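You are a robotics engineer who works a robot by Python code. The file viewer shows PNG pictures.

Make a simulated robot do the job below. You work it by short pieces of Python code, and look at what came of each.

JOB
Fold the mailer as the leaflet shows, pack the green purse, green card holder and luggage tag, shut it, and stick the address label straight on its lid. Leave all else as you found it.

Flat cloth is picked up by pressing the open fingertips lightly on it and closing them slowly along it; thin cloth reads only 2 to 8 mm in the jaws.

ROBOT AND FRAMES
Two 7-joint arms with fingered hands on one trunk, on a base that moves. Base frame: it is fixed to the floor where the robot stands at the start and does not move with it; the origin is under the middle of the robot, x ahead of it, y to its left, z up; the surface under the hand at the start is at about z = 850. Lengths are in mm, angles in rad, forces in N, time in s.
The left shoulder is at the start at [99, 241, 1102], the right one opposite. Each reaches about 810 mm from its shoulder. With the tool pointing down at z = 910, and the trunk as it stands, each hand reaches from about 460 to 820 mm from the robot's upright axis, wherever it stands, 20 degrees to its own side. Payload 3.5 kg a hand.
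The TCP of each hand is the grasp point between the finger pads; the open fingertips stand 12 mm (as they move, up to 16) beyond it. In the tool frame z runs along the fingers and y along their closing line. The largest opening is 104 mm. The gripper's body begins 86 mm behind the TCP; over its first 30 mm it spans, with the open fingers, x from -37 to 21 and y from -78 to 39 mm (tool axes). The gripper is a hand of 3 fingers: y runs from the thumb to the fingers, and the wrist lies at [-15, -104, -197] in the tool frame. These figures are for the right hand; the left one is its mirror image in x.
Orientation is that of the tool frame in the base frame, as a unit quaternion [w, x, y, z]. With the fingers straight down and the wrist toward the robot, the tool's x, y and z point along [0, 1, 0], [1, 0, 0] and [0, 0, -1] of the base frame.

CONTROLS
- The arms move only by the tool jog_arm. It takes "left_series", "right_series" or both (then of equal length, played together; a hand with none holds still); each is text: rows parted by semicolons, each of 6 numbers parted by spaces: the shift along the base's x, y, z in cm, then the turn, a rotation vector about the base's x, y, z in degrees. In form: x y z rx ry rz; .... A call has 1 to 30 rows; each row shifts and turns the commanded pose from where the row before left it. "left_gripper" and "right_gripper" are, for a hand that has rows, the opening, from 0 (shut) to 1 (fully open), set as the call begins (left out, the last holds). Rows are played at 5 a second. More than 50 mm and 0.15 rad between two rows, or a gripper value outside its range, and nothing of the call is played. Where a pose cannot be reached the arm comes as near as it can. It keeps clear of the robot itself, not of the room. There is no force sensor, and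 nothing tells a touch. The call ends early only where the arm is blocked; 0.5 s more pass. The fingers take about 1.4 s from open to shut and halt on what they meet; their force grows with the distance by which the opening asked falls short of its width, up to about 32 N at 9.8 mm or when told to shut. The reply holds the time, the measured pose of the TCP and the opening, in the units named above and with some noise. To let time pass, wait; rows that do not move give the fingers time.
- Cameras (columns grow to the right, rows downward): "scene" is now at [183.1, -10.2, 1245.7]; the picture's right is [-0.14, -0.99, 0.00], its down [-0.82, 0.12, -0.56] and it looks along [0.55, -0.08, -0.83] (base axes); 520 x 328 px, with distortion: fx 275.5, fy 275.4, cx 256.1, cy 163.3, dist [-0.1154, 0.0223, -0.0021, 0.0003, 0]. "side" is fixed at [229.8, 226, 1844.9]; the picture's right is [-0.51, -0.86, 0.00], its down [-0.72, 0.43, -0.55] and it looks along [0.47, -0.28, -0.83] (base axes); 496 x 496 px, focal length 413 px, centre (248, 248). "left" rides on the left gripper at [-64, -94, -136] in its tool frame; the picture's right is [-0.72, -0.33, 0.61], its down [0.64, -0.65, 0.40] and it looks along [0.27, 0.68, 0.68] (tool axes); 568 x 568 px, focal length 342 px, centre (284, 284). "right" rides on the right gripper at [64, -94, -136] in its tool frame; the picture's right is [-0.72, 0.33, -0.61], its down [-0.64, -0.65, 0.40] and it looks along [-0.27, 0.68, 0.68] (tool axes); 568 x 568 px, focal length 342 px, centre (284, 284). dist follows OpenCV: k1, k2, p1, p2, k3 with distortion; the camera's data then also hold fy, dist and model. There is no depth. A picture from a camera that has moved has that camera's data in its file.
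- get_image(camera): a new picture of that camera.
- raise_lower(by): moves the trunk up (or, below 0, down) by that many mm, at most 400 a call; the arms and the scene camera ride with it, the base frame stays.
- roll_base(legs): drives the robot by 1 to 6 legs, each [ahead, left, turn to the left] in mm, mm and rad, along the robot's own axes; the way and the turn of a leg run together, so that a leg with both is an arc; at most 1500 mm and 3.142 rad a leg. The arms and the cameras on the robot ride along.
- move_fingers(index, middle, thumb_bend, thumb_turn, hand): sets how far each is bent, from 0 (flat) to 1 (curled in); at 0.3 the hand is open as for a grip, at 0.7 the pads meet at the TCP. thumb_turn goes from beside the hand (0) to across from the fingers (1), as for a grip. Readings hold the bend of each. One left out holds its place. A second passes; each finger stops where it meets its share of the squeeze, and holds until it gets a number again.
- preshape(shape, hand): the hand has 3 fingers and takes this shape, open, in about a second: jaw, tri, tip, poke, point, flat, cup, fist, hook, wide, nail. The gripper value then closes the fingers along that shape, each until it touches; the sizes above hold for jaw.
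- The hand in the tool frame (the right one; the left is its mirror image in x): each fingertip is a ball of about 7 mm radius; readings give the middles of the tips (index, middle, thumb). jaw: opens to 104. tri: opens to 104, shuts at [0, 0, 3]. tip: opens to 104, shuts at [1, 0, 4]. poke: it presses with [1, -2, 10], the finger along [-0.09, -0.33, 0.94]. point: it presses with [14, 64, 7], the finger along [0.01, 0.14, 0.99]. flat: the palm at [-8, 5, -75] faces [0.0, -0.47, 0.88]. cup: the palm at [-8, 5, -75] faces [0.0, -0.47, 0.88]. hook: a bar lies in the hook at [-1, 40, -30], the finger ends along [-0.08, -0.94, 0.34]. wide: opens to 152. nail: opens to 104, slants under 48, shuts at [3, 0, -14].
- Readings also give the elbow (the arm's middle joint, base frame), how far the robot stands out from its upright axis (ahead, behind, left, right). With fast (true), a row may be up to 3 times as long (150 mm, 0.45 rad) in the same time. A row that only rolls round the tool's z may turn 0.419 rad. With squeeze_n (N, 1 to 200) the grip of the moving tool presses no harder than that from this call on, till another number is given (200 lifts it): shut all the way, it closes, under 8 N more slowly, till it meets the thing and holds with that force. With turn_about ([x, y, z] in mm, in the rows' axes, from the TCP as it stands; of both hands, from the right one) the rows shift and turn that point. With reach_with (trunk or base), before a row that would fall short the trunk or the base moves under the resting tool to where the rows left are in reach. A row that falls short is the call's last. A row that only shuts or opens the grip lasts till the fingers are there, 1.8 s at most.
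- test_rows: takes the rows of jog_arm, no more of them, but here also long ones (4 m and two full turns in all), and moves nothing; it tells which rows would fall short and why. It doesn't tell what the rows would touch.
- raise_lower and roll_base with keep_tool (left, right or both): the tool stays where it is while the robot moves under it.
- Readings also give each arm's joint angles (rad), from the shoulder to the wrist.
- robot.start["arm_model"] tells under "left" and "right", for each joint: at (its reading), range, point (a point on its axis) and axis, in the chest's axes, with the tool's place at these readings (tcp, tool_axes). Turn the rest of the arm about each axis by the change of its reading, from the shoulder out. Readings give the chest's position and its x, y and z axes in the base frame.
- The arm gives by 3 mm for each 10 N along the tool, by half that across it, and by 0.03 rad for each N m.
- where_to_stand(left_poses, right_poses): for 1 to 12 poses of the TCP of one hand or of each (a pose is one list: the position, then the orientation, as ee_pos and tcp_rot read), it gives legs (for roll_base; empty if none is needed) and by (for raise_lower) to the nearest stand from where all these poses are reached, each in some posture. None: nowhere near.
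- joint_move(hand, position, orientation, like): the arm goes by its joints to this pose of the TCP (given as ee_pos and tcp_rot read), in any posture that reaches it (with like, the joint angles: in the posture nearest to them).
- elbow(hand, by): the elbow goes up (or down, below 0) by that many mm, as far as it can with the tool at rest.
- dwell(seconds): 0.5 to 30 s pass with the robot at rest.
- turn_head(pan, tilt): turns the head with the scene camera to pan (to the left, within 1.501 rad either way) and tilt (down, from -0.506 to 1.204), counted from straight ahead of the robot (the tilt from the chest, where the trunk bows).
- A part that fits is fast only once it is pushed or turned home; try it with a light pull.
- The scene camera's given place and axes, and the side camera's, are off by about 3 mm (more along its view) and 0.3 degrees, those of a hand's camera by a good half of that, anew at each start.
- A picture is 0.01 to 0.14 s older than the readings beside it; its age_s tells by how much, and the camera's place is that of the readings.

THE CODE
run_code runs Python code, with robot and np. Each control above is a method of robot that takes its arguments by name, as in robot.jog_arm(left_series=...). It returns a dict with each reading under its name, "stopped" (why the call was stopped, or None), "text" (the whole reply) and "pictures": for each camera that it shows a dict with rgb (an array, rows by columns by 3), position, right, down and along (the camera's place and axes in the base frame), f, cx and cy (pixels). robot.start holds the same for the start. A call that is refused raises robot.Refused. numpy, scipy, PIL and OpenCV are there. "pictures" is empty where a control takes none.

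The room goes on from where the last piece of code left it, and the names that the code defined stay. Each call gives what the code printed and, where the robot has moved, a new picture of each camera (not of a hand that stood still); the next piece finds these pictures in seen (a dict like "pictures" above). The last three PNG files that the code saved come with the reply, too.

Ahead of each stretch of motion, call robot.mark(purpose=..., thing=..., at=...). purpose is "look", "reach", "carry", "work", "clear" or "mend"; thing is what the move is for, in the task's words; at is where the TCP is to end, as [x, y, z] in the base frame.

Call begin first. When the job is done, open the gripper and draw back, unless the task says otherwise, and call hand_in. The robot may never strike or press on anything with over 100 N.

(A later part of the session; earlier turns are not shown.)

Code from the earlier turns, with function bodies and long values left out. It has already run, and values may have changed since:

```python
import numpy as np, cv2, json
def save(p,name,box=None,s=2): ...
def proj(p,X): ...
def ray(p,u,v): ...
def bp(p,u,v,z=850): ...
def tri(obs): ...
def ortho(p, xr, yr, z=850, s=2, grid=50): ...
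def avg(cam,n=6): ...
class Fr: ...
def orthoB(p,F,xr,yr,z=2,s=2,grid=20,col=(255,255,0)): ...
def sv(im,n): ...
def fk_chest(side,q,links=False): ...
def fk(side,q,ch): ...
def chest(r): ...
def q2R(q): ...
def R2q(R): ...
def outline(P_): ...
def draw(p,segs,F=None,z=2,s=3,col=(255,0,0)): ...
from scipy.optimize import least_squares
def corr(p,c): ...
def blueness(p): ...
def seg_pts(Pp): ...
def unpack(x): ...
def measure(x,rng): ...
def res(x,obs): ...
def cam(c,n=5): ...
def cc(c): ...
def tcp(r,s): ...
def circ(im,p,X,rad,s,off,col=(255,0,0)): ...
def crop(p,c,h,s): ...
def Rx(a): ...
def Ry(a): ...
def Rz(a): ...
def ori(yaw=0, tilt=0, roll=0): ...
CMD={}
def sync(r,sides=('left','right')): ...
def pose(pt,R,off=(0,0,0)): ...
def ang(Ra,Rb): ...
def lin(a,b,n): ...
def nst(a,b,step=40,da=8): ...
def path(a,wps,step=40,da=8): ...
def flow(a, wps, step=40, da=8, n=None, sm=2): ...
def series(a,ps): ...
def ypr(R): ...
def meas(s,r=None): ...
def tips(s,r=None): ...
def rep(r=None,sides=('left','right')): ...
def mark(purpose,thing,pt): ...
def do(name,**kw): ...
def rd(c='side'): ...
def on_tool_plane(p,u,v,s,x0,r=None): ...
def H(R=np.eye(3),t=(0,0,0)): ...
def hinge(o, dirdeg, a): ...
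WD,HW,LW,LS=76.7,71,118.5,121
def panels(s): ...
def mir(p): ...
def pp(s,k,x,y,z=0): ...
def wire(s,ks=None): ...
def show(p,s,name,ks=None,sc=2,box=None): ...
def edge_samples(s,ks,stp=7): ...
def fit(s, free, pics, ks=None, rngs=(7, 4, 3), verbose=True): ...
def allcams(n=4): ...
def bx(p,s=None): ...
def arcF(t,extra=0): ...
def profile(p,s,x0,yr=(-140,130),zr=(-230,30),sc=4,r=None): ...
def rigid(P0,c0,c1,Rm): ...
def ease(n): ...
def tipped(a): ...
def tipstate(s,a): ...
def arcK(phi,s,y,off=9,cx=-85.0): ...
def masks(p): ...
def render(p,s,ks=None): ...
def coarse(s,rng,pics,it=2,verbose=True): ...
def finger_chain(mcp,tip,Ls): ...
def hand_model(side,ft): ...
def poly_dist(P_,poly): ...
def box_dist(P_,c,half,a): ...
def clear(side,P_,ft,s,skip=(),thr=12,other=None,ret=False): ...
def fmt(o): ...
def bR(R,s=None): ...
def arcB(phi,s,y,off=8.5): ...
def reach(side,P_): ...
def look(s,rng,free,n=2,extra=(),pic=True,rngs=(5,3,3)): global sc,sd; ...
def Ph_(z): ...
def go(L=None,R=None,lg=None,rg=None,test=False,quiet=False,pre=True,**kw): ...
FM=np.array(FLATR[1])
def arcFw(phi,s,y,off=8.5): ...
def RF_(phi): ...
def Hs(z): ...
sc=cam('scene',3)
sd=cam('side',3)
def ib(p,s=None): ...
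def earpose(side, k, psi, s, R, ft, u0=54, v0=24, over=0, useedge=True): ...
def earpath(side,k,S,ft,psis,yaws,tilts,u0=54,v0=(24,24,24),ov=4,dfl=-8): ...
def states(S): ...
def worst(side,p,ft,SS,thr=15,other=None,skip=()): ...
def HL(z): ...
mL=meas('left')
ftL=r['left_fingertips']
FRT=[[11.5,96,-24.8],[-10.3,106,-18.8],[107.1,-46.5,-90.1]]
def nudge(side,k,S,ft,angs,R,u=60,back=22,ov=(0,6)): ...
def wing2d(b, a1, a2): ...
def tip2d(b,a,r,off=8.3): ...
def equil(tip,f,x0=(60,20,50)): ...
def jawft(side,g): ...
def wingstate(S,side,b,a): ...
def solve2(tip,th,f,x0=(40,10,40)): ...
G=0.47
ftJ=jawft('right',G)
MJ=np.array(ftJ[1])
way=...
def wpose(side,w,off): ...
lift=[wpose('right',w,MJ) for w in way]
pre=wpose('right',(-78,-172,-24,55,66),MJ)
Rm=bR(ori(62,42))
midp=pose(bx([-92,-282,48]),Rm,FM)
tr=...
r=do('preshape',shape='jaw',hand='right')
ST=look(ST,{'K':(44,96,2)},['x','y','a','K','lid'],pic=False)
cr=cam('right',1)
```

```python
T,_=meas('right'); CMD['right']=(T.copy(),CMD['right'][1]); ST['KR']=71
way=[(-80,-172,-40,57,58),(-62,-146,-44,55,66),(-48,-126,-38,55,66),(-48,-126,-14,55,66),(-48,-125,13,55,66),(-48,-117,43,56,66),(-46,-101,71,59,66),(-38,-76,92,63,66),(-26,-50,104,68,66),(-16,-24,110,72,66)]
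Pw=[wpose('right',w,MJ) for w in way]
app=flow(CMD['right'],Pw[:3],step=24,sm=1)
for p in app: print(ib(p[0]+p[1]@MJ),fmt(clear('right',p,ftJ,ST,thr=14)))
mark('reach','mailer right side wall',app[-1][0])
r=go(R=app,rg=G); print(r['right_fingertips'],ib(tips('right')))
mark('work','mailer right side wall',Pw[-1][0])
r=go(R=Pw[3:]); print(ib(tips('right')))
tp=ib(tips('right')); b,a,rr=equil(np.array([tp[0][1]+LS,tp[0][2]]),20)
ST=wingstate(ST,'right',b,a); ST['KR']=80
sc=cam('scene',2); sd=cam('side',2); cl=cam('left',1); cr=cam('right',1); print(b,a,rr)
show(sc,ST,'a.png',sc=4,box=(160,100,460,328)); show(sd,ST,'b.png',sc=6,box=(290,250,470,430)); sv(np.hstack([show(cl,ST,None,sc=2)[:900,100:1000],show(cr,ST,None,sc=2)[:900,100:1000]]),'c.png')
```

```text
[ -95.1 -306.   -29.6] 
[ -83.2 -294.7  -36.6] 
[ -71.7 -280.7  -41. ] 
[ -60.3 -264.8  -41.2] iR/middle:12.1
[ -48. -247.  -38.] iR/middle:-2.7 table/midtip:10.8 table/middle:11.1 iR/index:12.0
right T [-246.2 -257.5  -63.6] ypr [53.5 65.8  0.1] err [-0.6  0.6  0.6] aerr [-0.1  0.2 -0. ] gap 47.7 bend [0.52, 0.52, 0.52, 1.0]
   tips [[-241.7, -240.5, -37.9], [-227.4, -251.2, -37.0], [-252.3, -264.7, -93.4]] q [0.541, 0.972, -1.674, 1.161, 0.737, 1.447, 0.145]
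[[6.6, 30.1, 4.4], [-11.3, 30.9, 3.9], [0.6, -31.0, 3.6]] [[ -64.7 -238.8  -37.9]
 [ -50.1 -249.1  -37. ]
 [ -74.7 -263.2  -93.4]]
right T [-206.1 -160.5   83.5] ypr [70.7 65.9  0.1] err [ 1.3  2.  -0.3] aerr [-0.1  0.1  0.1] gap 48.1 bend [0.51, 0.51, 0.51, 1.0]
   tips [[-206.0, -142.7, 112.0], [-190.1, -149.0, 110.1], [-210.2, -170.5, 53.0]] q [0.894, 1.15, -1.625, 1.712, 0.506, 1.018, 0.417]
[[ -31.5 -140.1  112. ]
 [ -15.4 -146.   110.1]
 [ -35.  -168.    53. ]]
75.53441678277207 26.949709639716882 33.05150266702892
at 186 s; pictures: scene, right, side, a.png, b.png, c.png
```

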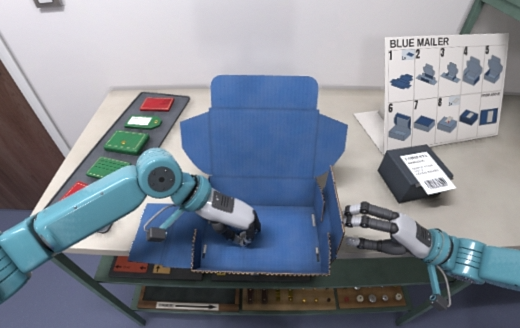

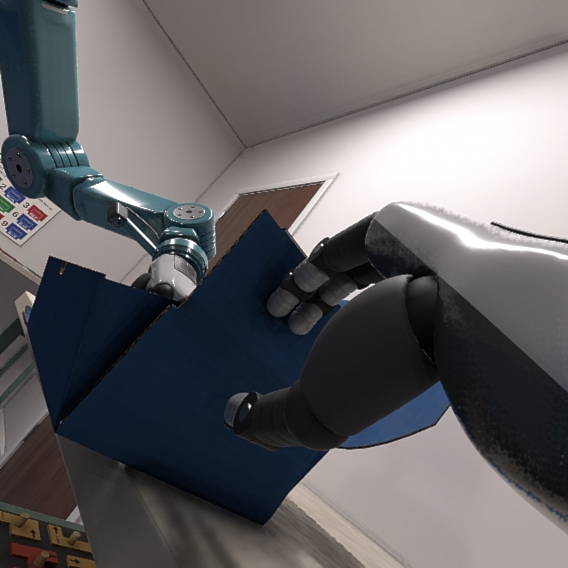

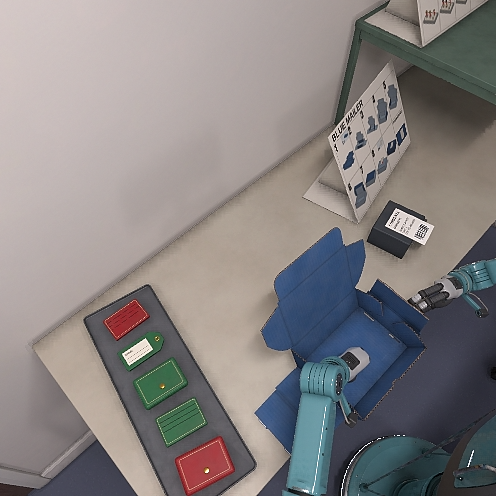

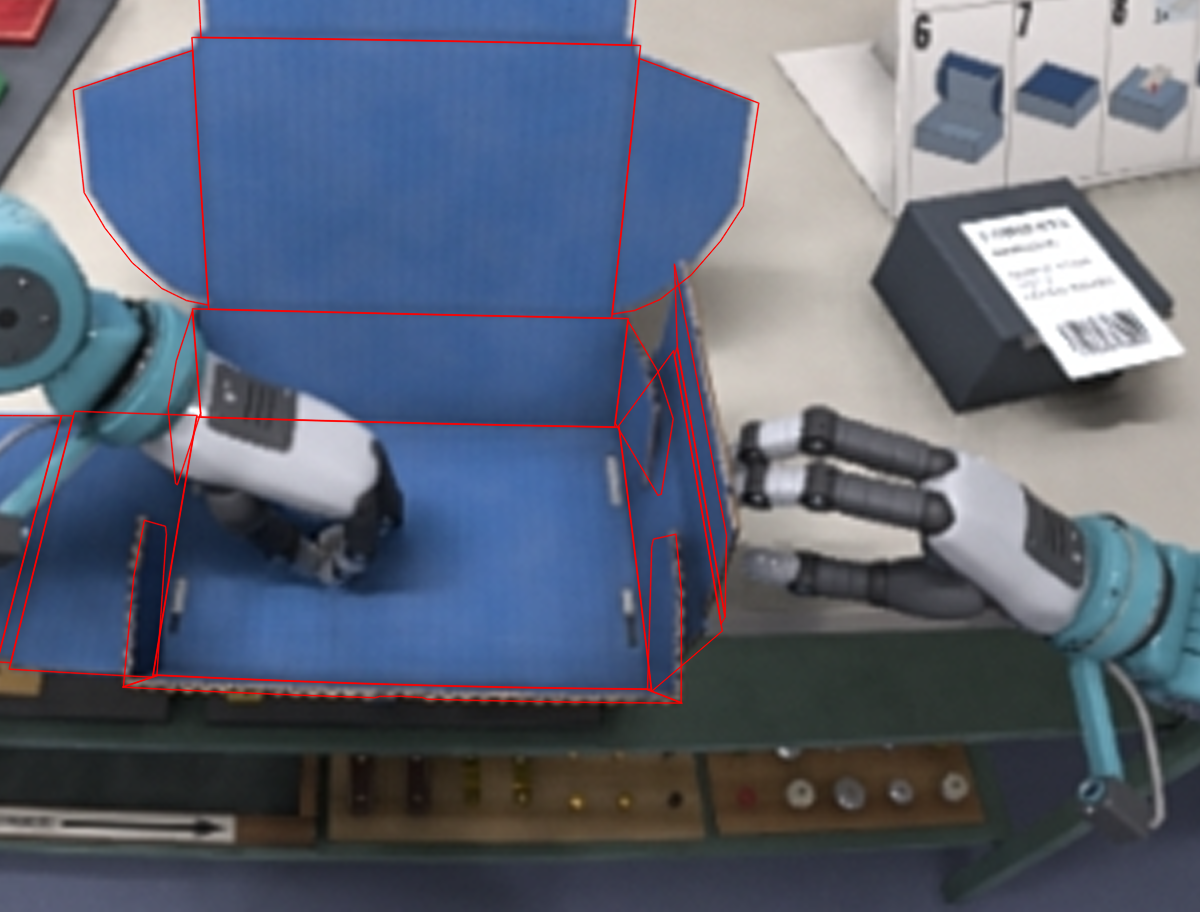

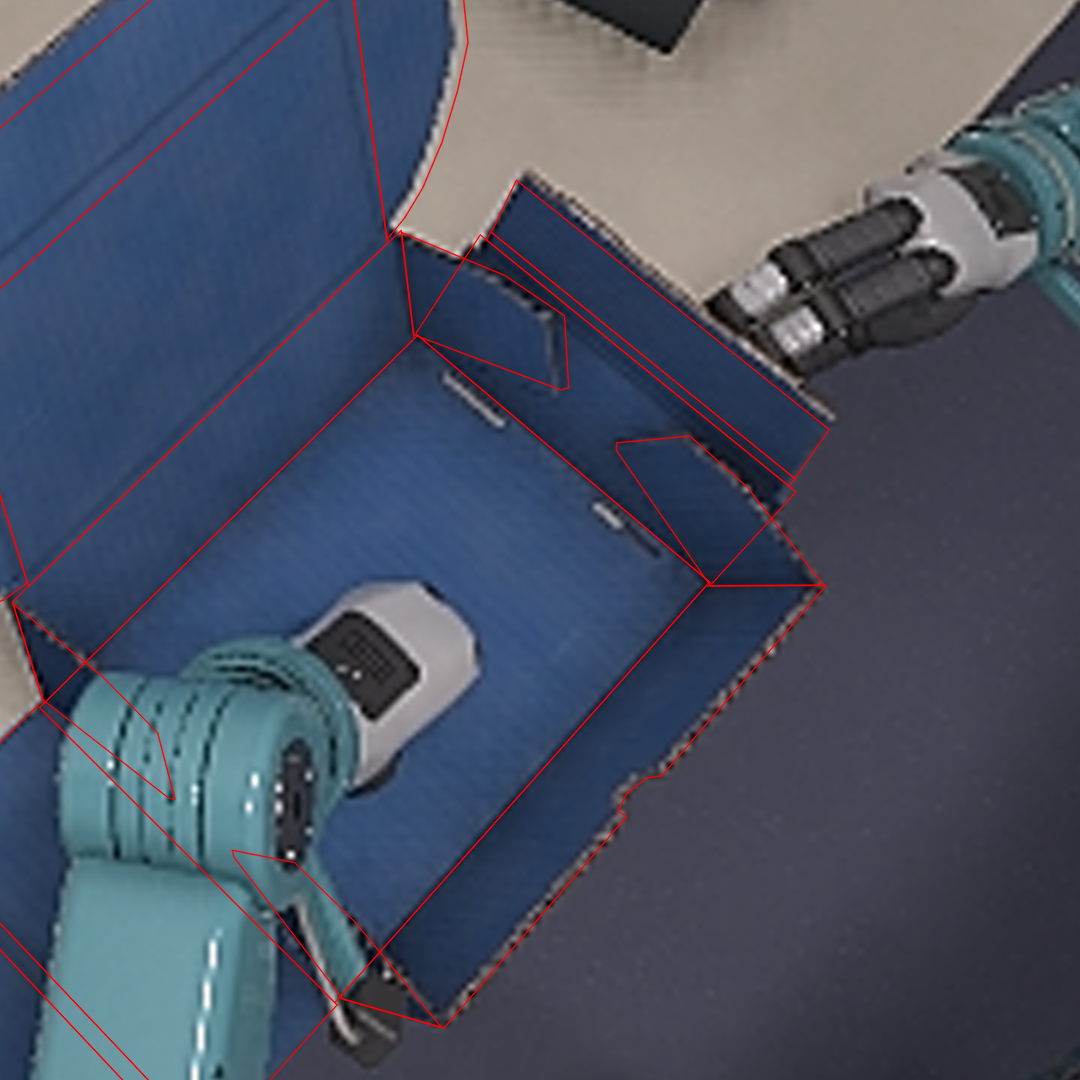

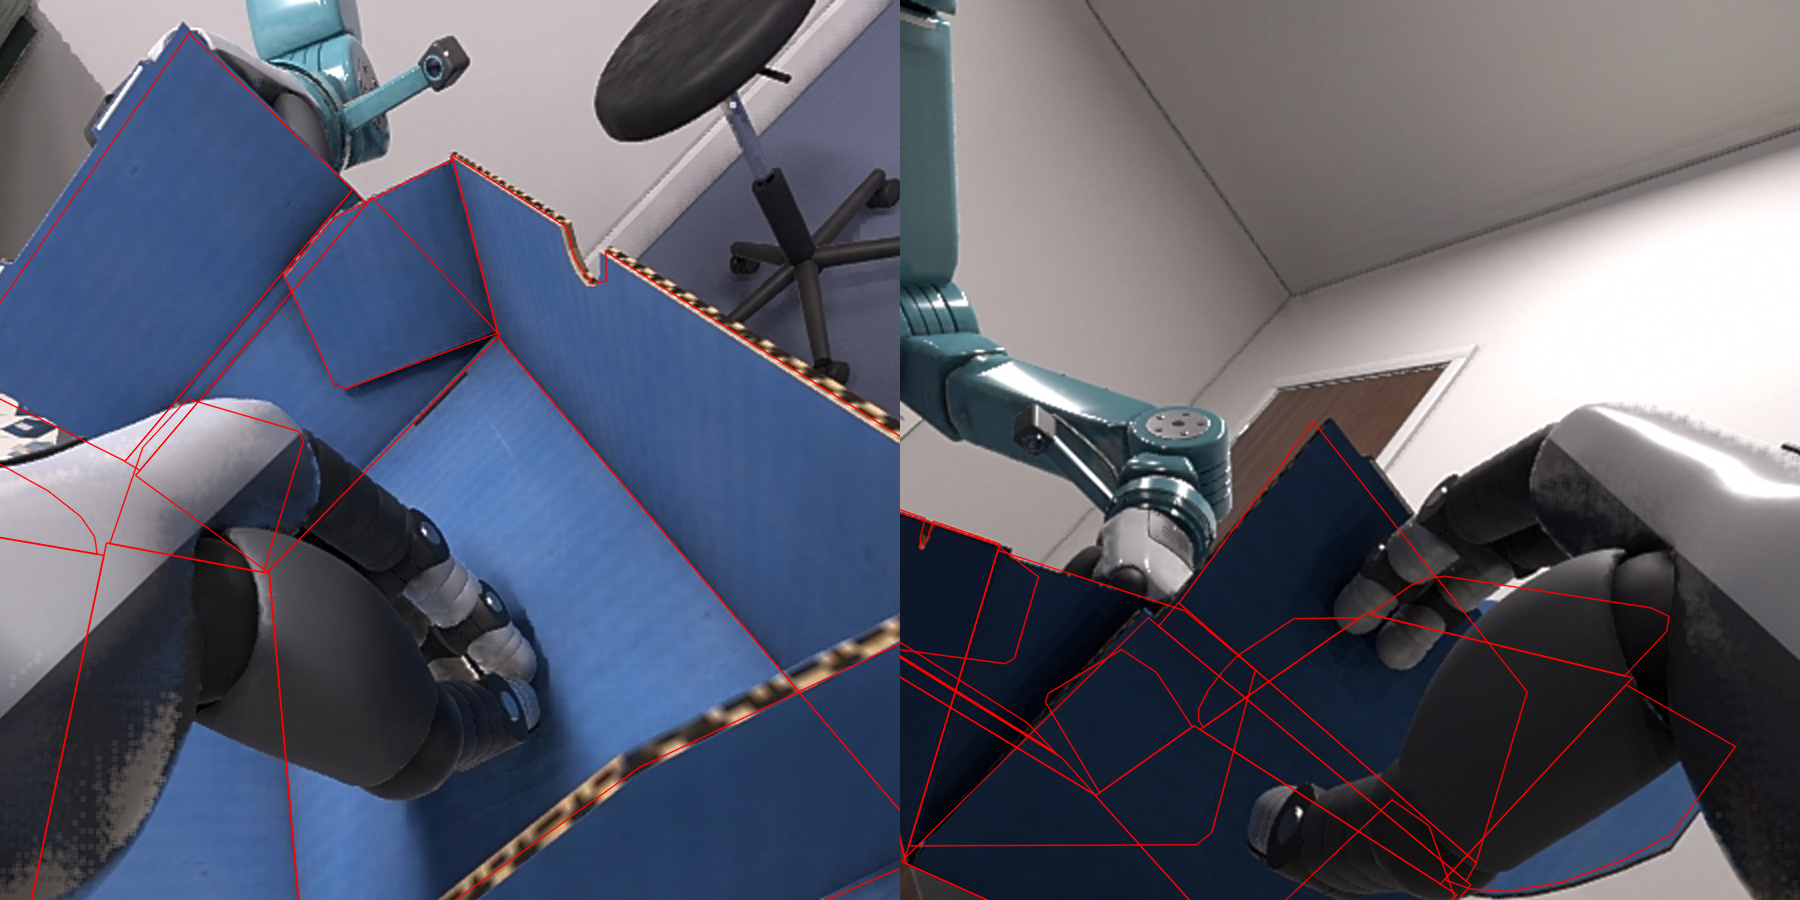

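```python
T,_=meas('right'); CMD['right']=(CMD['right'][0]+0.7*(T-CMD['right'][0]),CMD['right'][1])
ST['K']=65
ftJ=[[6.5,30.3,4.3],[-11.2,30.8,4],[0.5,-31,3.6]]; MJ=np.array(ftJ[1]); TJ=np.array(ftJ[2])
def tpose(side,x,d,z,yaw,tilt,off):
    sg=1 if side=='right' else -1
    return pose(bx([x,sg*(-LS+d),z]),bR(ori(sg*yaw,tilt)),off)
roll=[wpose('right',(-9,-2,112,75,65),MJ),tpose('right',-24,-17,57,77,62,TJ),tpose('right',-21,-9.6,58,79,57,TJ),tpose('right',-19,-9.2,57.5,81,50,TJ),tpose('right',-17,-9,57,83,43,TJ),tpose('right',-15,-8.8,56.5,85,36,TJ)]
for p in roll:
    tp=ib(p[0]+np.array(ftJ)@p[1].T); so=solve2(np.array([tp[0][1]+LS,tp[0][2]]),np.array([tp[2][1]+LS,tp[2][2]]),22)
    print(tp.round(0).tolist(),np.round(so[:3]),so[3],fmt(clear('right',p,ftJ,wingstate(ST,'right',*so[:2]),thr=14,other=(mL,ftL))))
mark('work','mailer right inner wall',roll[-1][0])
r=go(R=roll); tp=ib(tips('right')); print(tp)
so=solve2(np.array([tp[0][1]+LS,tp[0][2]]),np.array([tp[2][1]+LS,tp[2][2]]),22); print(so)
ST=wingstate(ST,'right',*so[:2]); ST.update(KR=90,FR=90)
def views(hand='left',box=(100,0,1000,900)):
    global sc,sd,cl,cr
    sc=cam('scene',2); sd=cam('side',2); cl=cam('left',1); cr=cam('right',1)
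    a=show(sc,ST,None,sc=4,box=(160,100,400,300)); b=show(sd,ST,None,sc=5,box=(280,260,440,420))
    sv(np.hstack([a,b]),'a.png')
    x0,y0,x1,y1=box
    sv(np.hstack([show(cl,ST,None,sc=2)[y0:y1,x0:x1],cv2.resize(cl['rgb'],None,fx=2,fy=2,interpolation=cv2.INTER_CUBIC)[y0:y1,x0:x1]]),'b.png')
    sv(np.hstack([show(cr,ST,None,sc=2)[100:1100,:900],cv2.resize(cr['rgb'],None,fx=2,fy=2,interpolation=cv2.INTER_CUBIC)[100:1100,:900]]),'c.png')
views(box=(0,0,900,900))
```

```text
[[-26.0, -118.0, 111.0], [-9.0, -123.0, 112.0], [-27.0, -146.0, 56.0]] [86. 30. 31.]  iR/idxtip:0.3 iR/midtip:4.7 oR/thtip:12.1 iR/index:13.6
[[-23.0, -108.0, 111.0], [-6.0, -112.0, 111.0], [-24.0, -138.0, 57.0]] [88. 39. 33.]  iR/idxtip:0.3 iR/midtip:3.8 oR/thtip:6.6 FR/thtip:7.2 sR/thtip:13.2
[[-20.0, -96.0, 109.0], [-3.0, -99.0, 110.0], [-21.0, -131.0, 58.0]] [92. 46. 33.]  FR/thtip:0.5 iR/idxtip:0.7 oR/thtip:3.0 iR/midtip:3.4 sR/thtip:10.9
[[-19.0, -90.0, 104.0], [-1.0, -92.0, 105.0], [-19.0, -130.0, 58.0]] [98. 44. 30.]  iR/idxtip:0.5 FR/thtip:0.9 iR/midtip:2.6 oR/thtip:8.0
[[-17.0, -84.0, 98.0], [0.0, -86.0, 99.0], [-17.0, -130.0, 57.0]] [106.  34.  24.]  iR/idxtip:0.3 FR/thtip:1.6 iR/midtip:2.0
[[-17.0, -79.0, 92.0], [1.0, -81.0, 93.0], [-15.0, -130.0, 56.0]] [114.  23.  19.]  iR/idxtip:0.3 iR/midtip:1.6 FR/thtip:2.6 iR/middle:11.4 iR/index:12.8 sR/idxtip:12.9 sR/midtip:13.0
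right T [-187.2 -111.9   78.9] ypr [83.5 36.   0.1] err [-1.1 -1.8  1.3] aerr [-0.   0.1 -0. ] gap 50.6 bend [0.49, 0.51, 0.51, 1.0]
   tips [[-190.0, -81.3, 95.9], [-172.7, -85.6, 95.5], [-190.5, -136.2, 57.9]] q [1.494, 1.042, -1.974, 1.852, -0.002, 0.545, 1.068]
[[ -17.1  -78.3   95.9]
 [   0.3  -82.1   95.5]
 [ -16.2 -133.2   57.9]]
(np.float64(106.72577463330938), np.float64(42.58259432208341), np.float64(25.39188868271894), '')
at 188 s; pictures: scene, right, side, a.png, b.png, c.png
```

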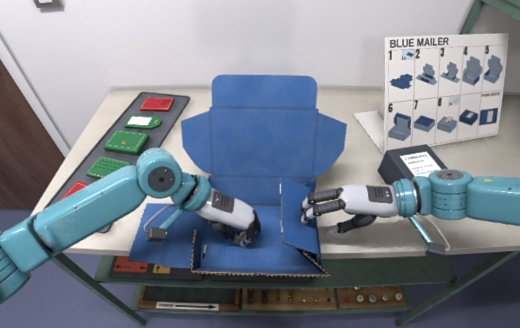

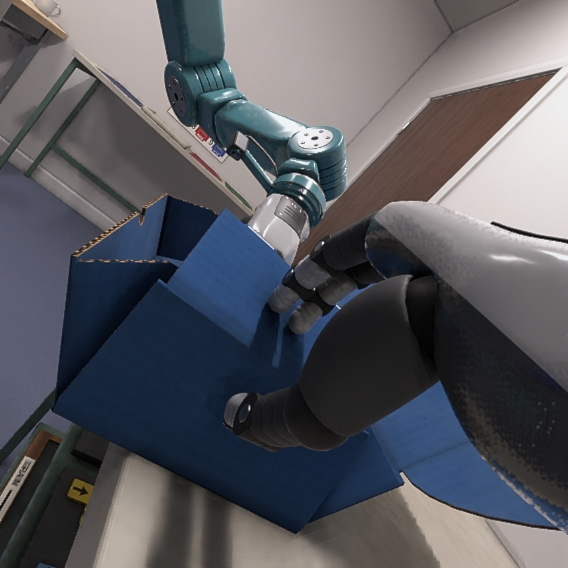

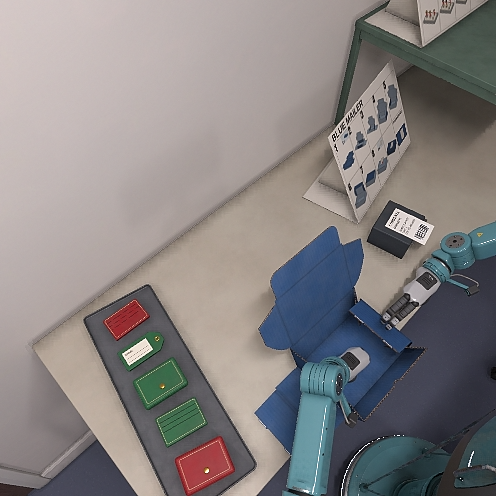

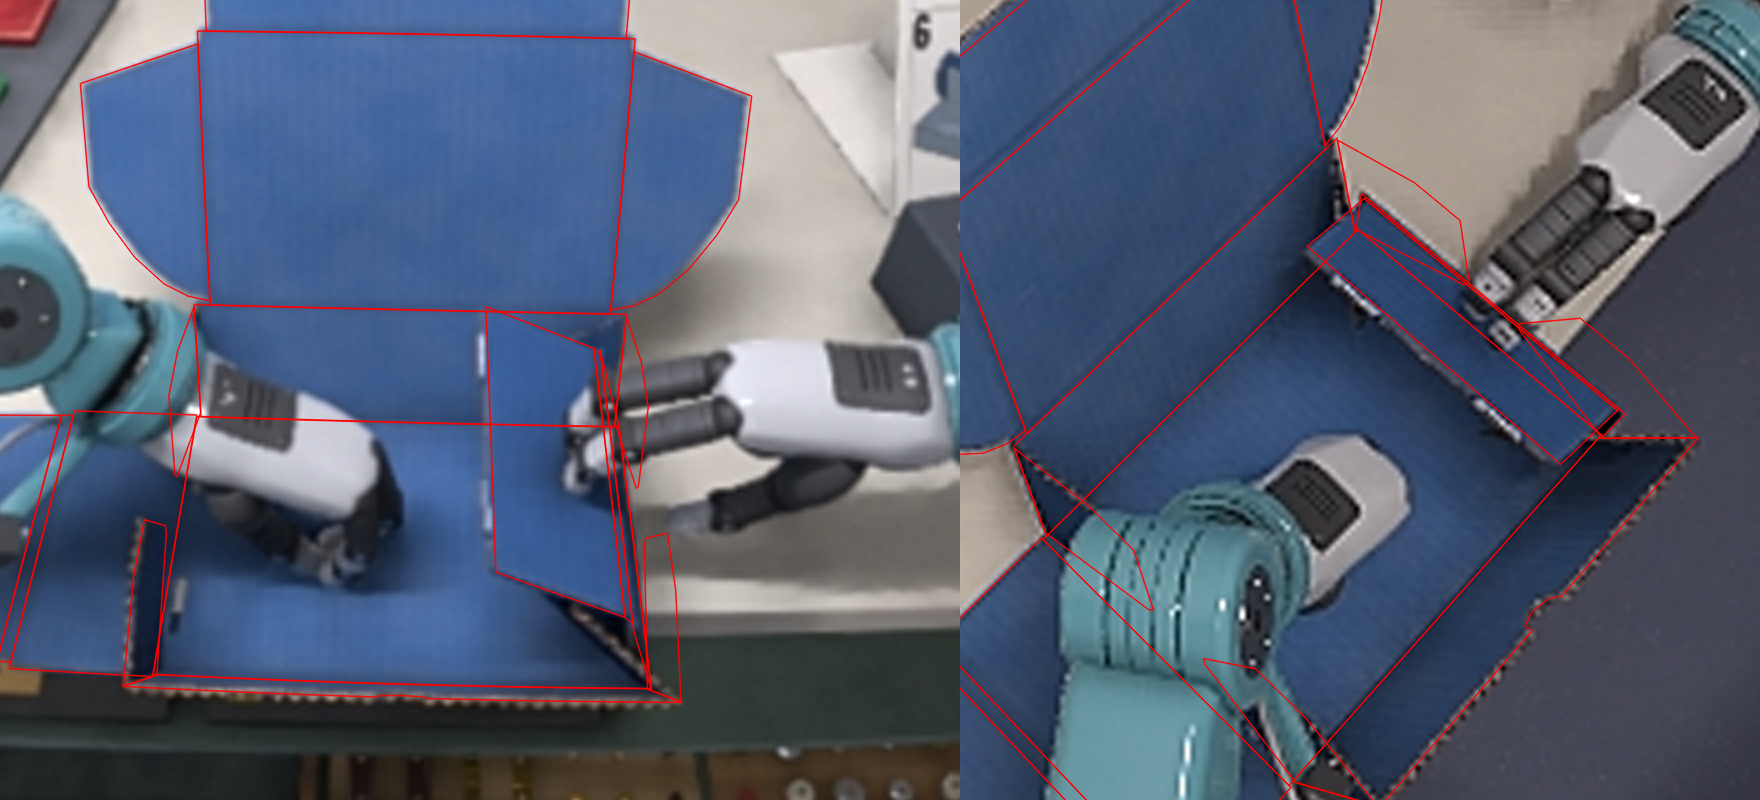

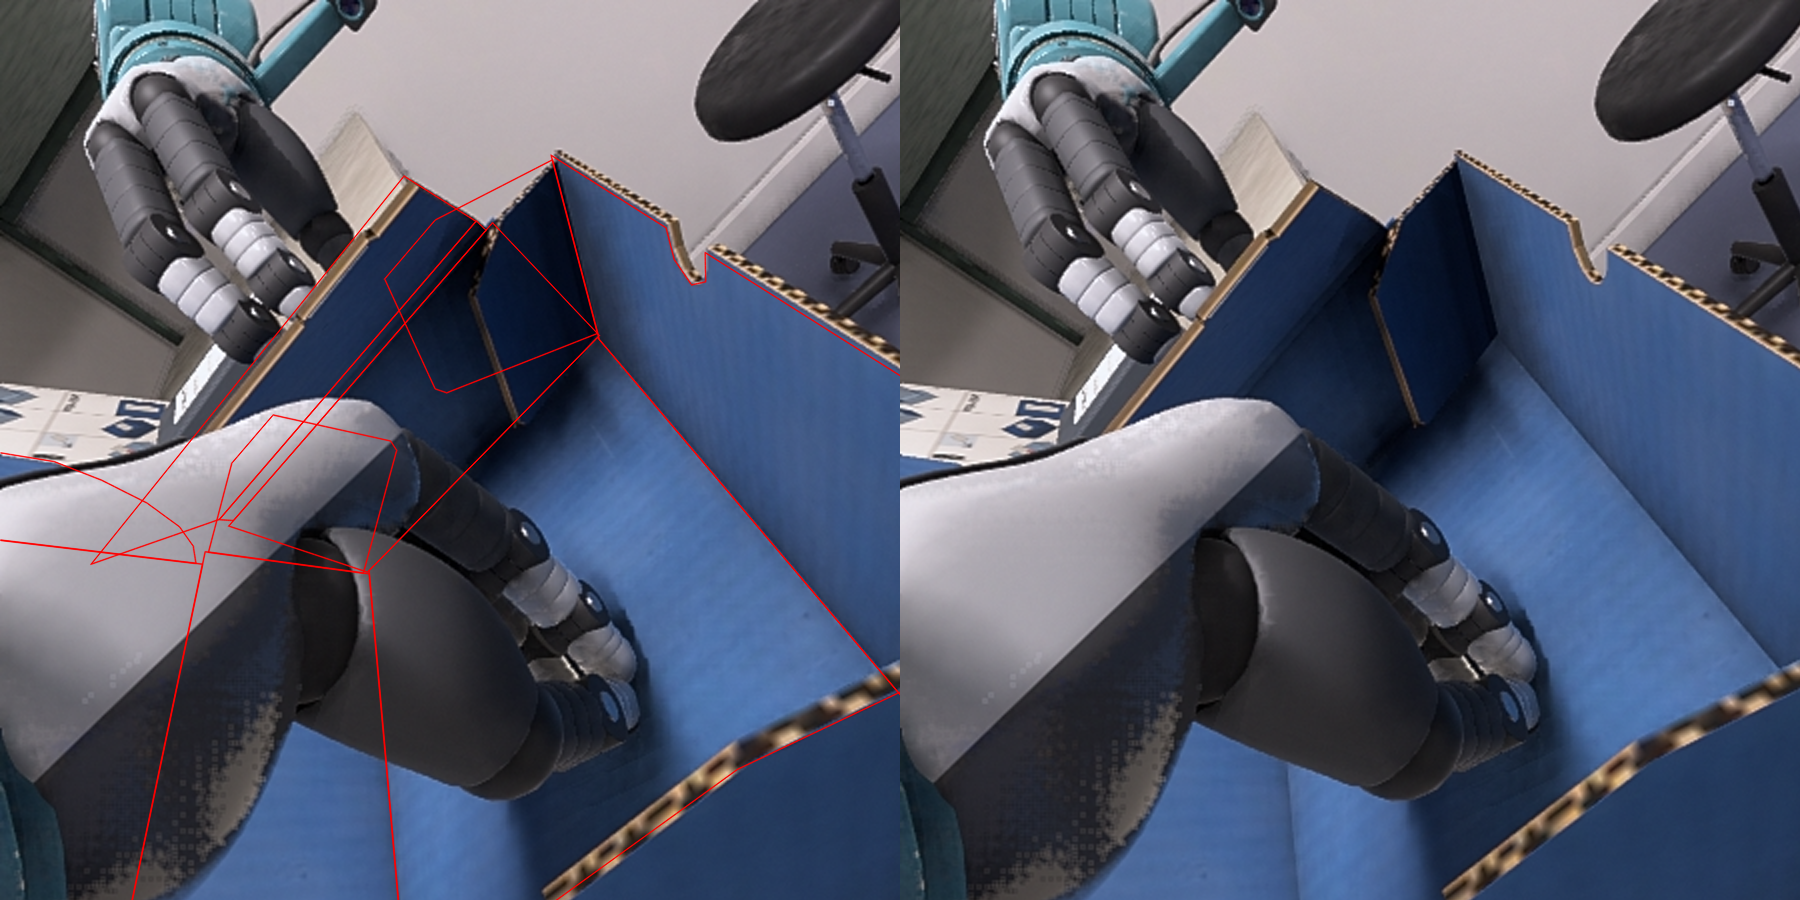

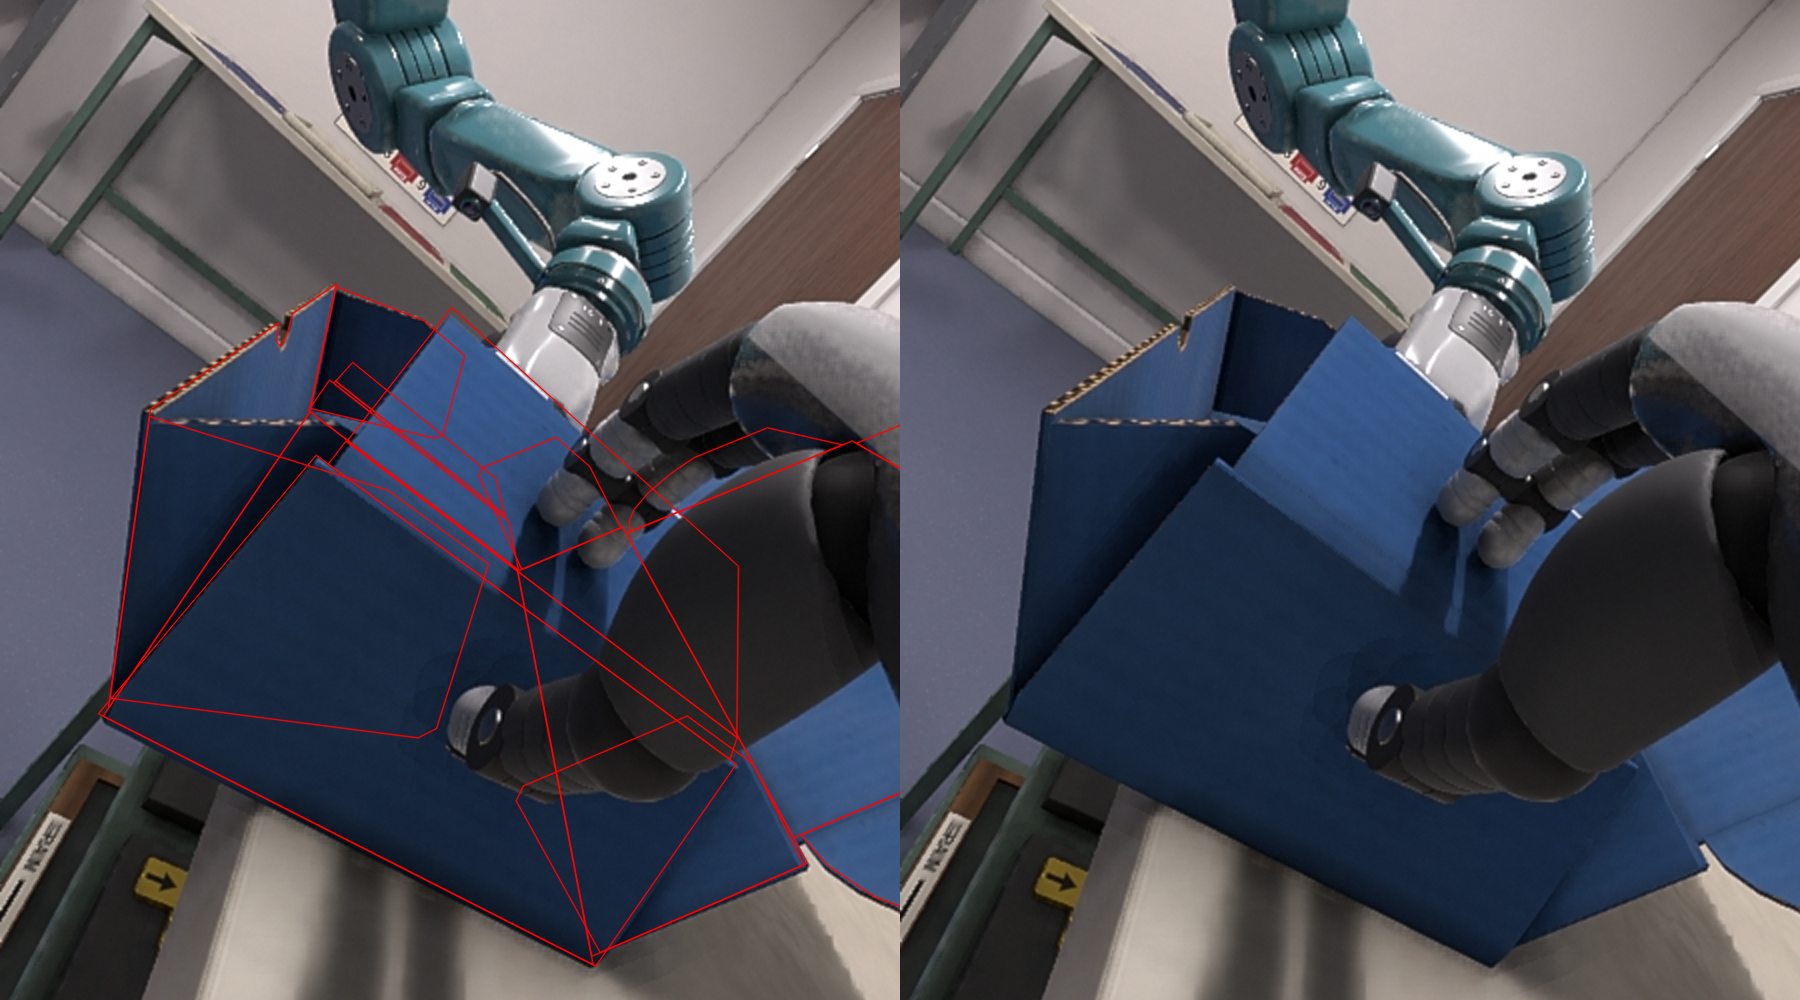

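```python
def jawR(g,side='right'):
    h=6.5+52*g; sg=1 if side=='right' else -1
    return np.array([[6.3*sg,h-0.3,4.2],[-11.1*sg,h,4.0],[0.3*sg,-h,3.2]])
G2=0.63; ft2=jawR(G2); T2=ft2[2]
pA=tpose('right',-20,-10.0,58.5,80,57.5,T2)
rows=lin(CMD['right'],pA,4)
for p in rows: print(ib(p[0]+ft2@p[1].T).round(0).tolist())
print(tip2d(90,43,56)+[-LS,0])
mark('mend','mailer right outer wall',pA[0])
r=go(R=rows,rg=G2); tp=ib(tips('right')); print(tp,r['right_fingertips'])
so=least_squares(lambda x:tip2d(x[0],43,x[1])-np.array([tp[0][1]+LS,tp[0][2]]),[90,50]).x; print(so)
ST=wingstate(ST,'right',so[0],43)
views(box=(0,0,900,900))
```

```text
[[-16.0, -76.0, 104.0], [1.0, -78.0, 105.0], [-17.0, -136.0, 53.0]]
[[-17.0, -80.0, 111.0], [0.0, -82.0, 111.0], [-18.0, -134.0, 55.0]]
[[-18.0, -84.0, 118.0], [-0.0, -86.0, 118.0], [-19.0, -133.0, 56.0]]
[[-18.0, -88.0, 124.0], [-1.0, -91.0, 124.0], [-20.0, -131.0, 58.0]]
[-86.3 126.3]
right T [-193.  -117.8   92.4] ypr [78.3 57.2  0. ] err [-2.7 -1.8 -0.9] aerr [-0.3  0.1 -0.2] gap 63.9 bend [0.45, 0.45, 0.45, 0.99]
   tips [[-194.2, -93.0, 123.4], [-177.4, -96.5, 123.1], [-197.0, -136.5, 56.7]] q [1.091, 1.08, -1.681, 1.758, 0.332, 0.815, 0.653]
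[[ -21.   -90.1  123.4]
 [  -4.1  -93.2  123.1]
 [ -22.6 -133.7   56.7]] [[6.2, 39.0, 3.4], [-10.9, 38.8, 3.5], [0.1, -40.4, 3.2]]
[89.6 51.6]
at 190 s; pictures: scene, right, side, a.png, b.png, c.png
```

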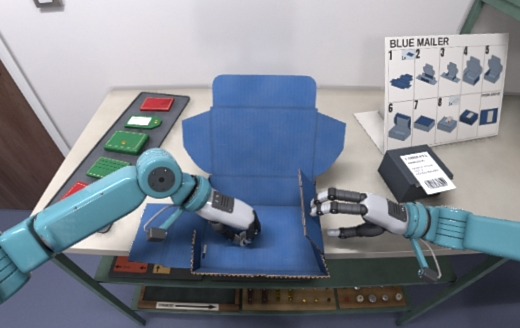

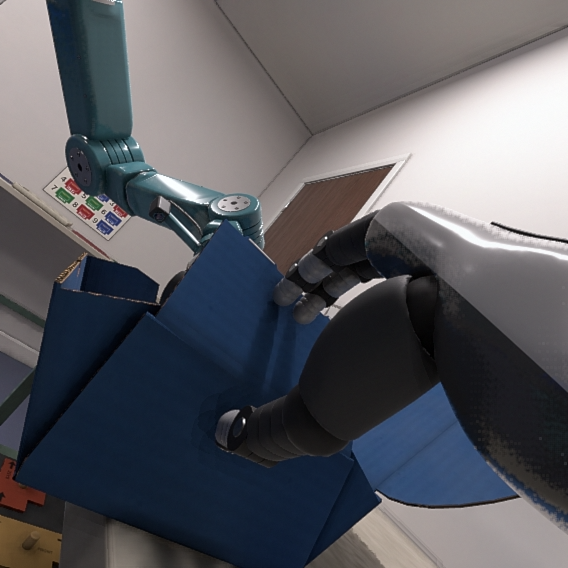

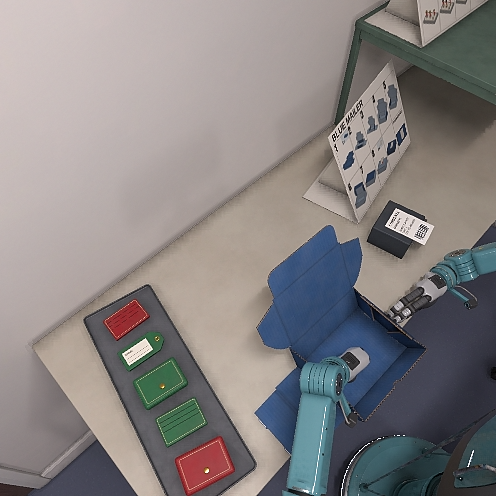

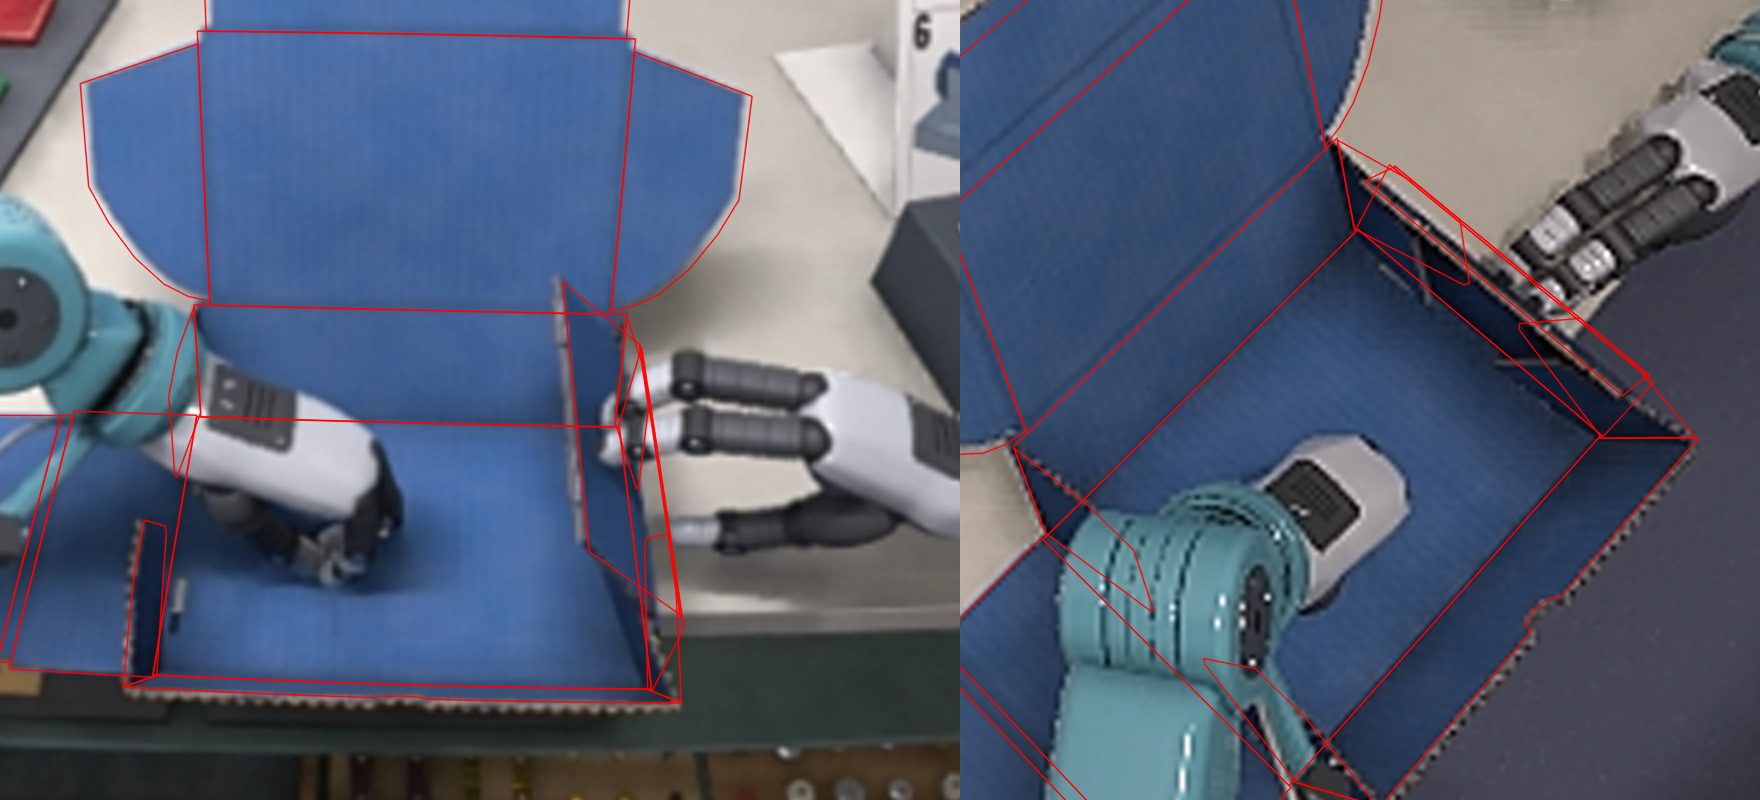

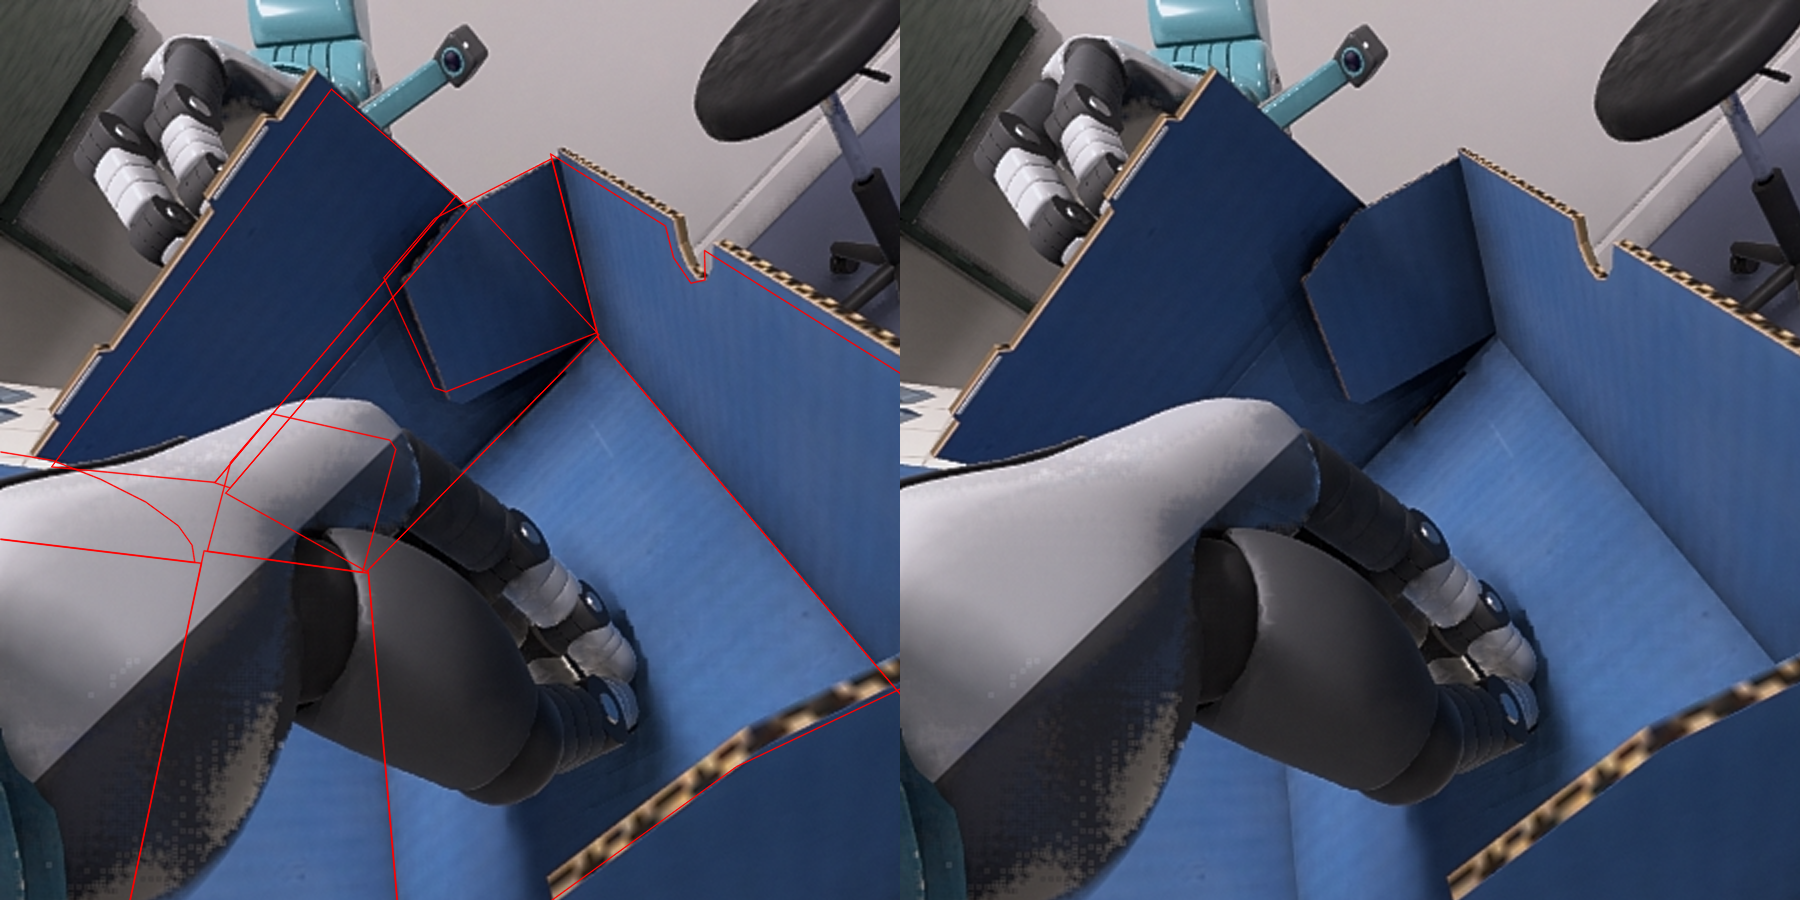

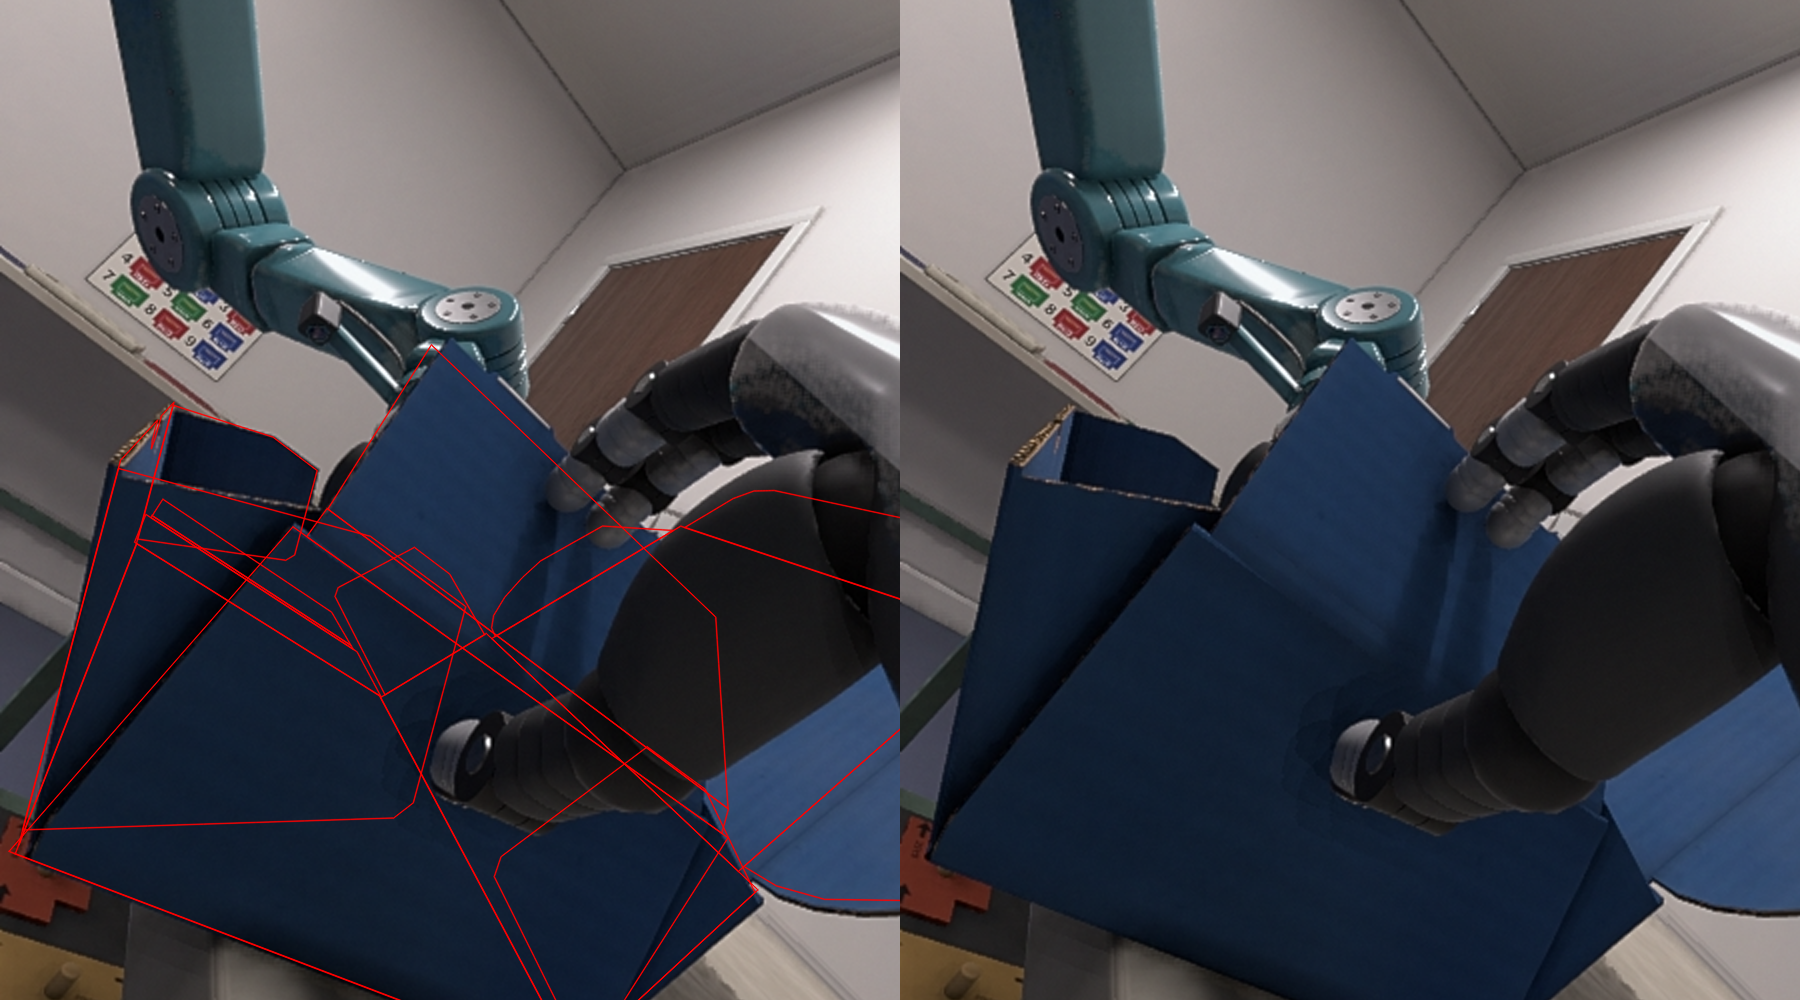

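```python
ST.update(oR=93,sR=18,iR=18,F=62,FR=99,KR=108)
ST=look(ST,{'K':(50,76,1)},['x','y','a','K','lid'],n=4,pic=False)
cl=cam('left',3); cr=cam('right',3)
def enh(p,g=0.6):
    q=dict(p); q['rgb']=(255*(p['rgb']/255.)**g).astype(np.uint8); return q
def pair(p,s,box,sc_,name=None,ks=None,g=0.6):
    p=enh(p,g); a=show(p,s,None,ks=ks,sc=sc_,box=box); x0,y0,x1,y1=box
    b=cv2.resize(p['rgb'],None,fx=sc_,fy=sc_,interpolation=cv2.INTER_CUBIC)[y0*sc_:y1*sc_,x0*sc_:x1*sc_]
    im=np.hstack([a,b])
    if name: sv(im,name)
    return im
pair(sd,ST,(345,278,435,368),10,'a.png'); pair(cl,ST,(140,50,340,250),4,'b.png'); pair(sc,ST,(280,160,340,280),8,'c.png')
```

```text
coarse {'K': 62.0}
393 medres 0.43 {'x': '-173.2+-0.4', 'y': '-2.3+-0.3', 'a': '-1.9+-0.1', 'K': '58.9+-0.7', 'lid': '1.9+-0.9'}
at 190 s; pictures: a.png, b.png, c.png
```

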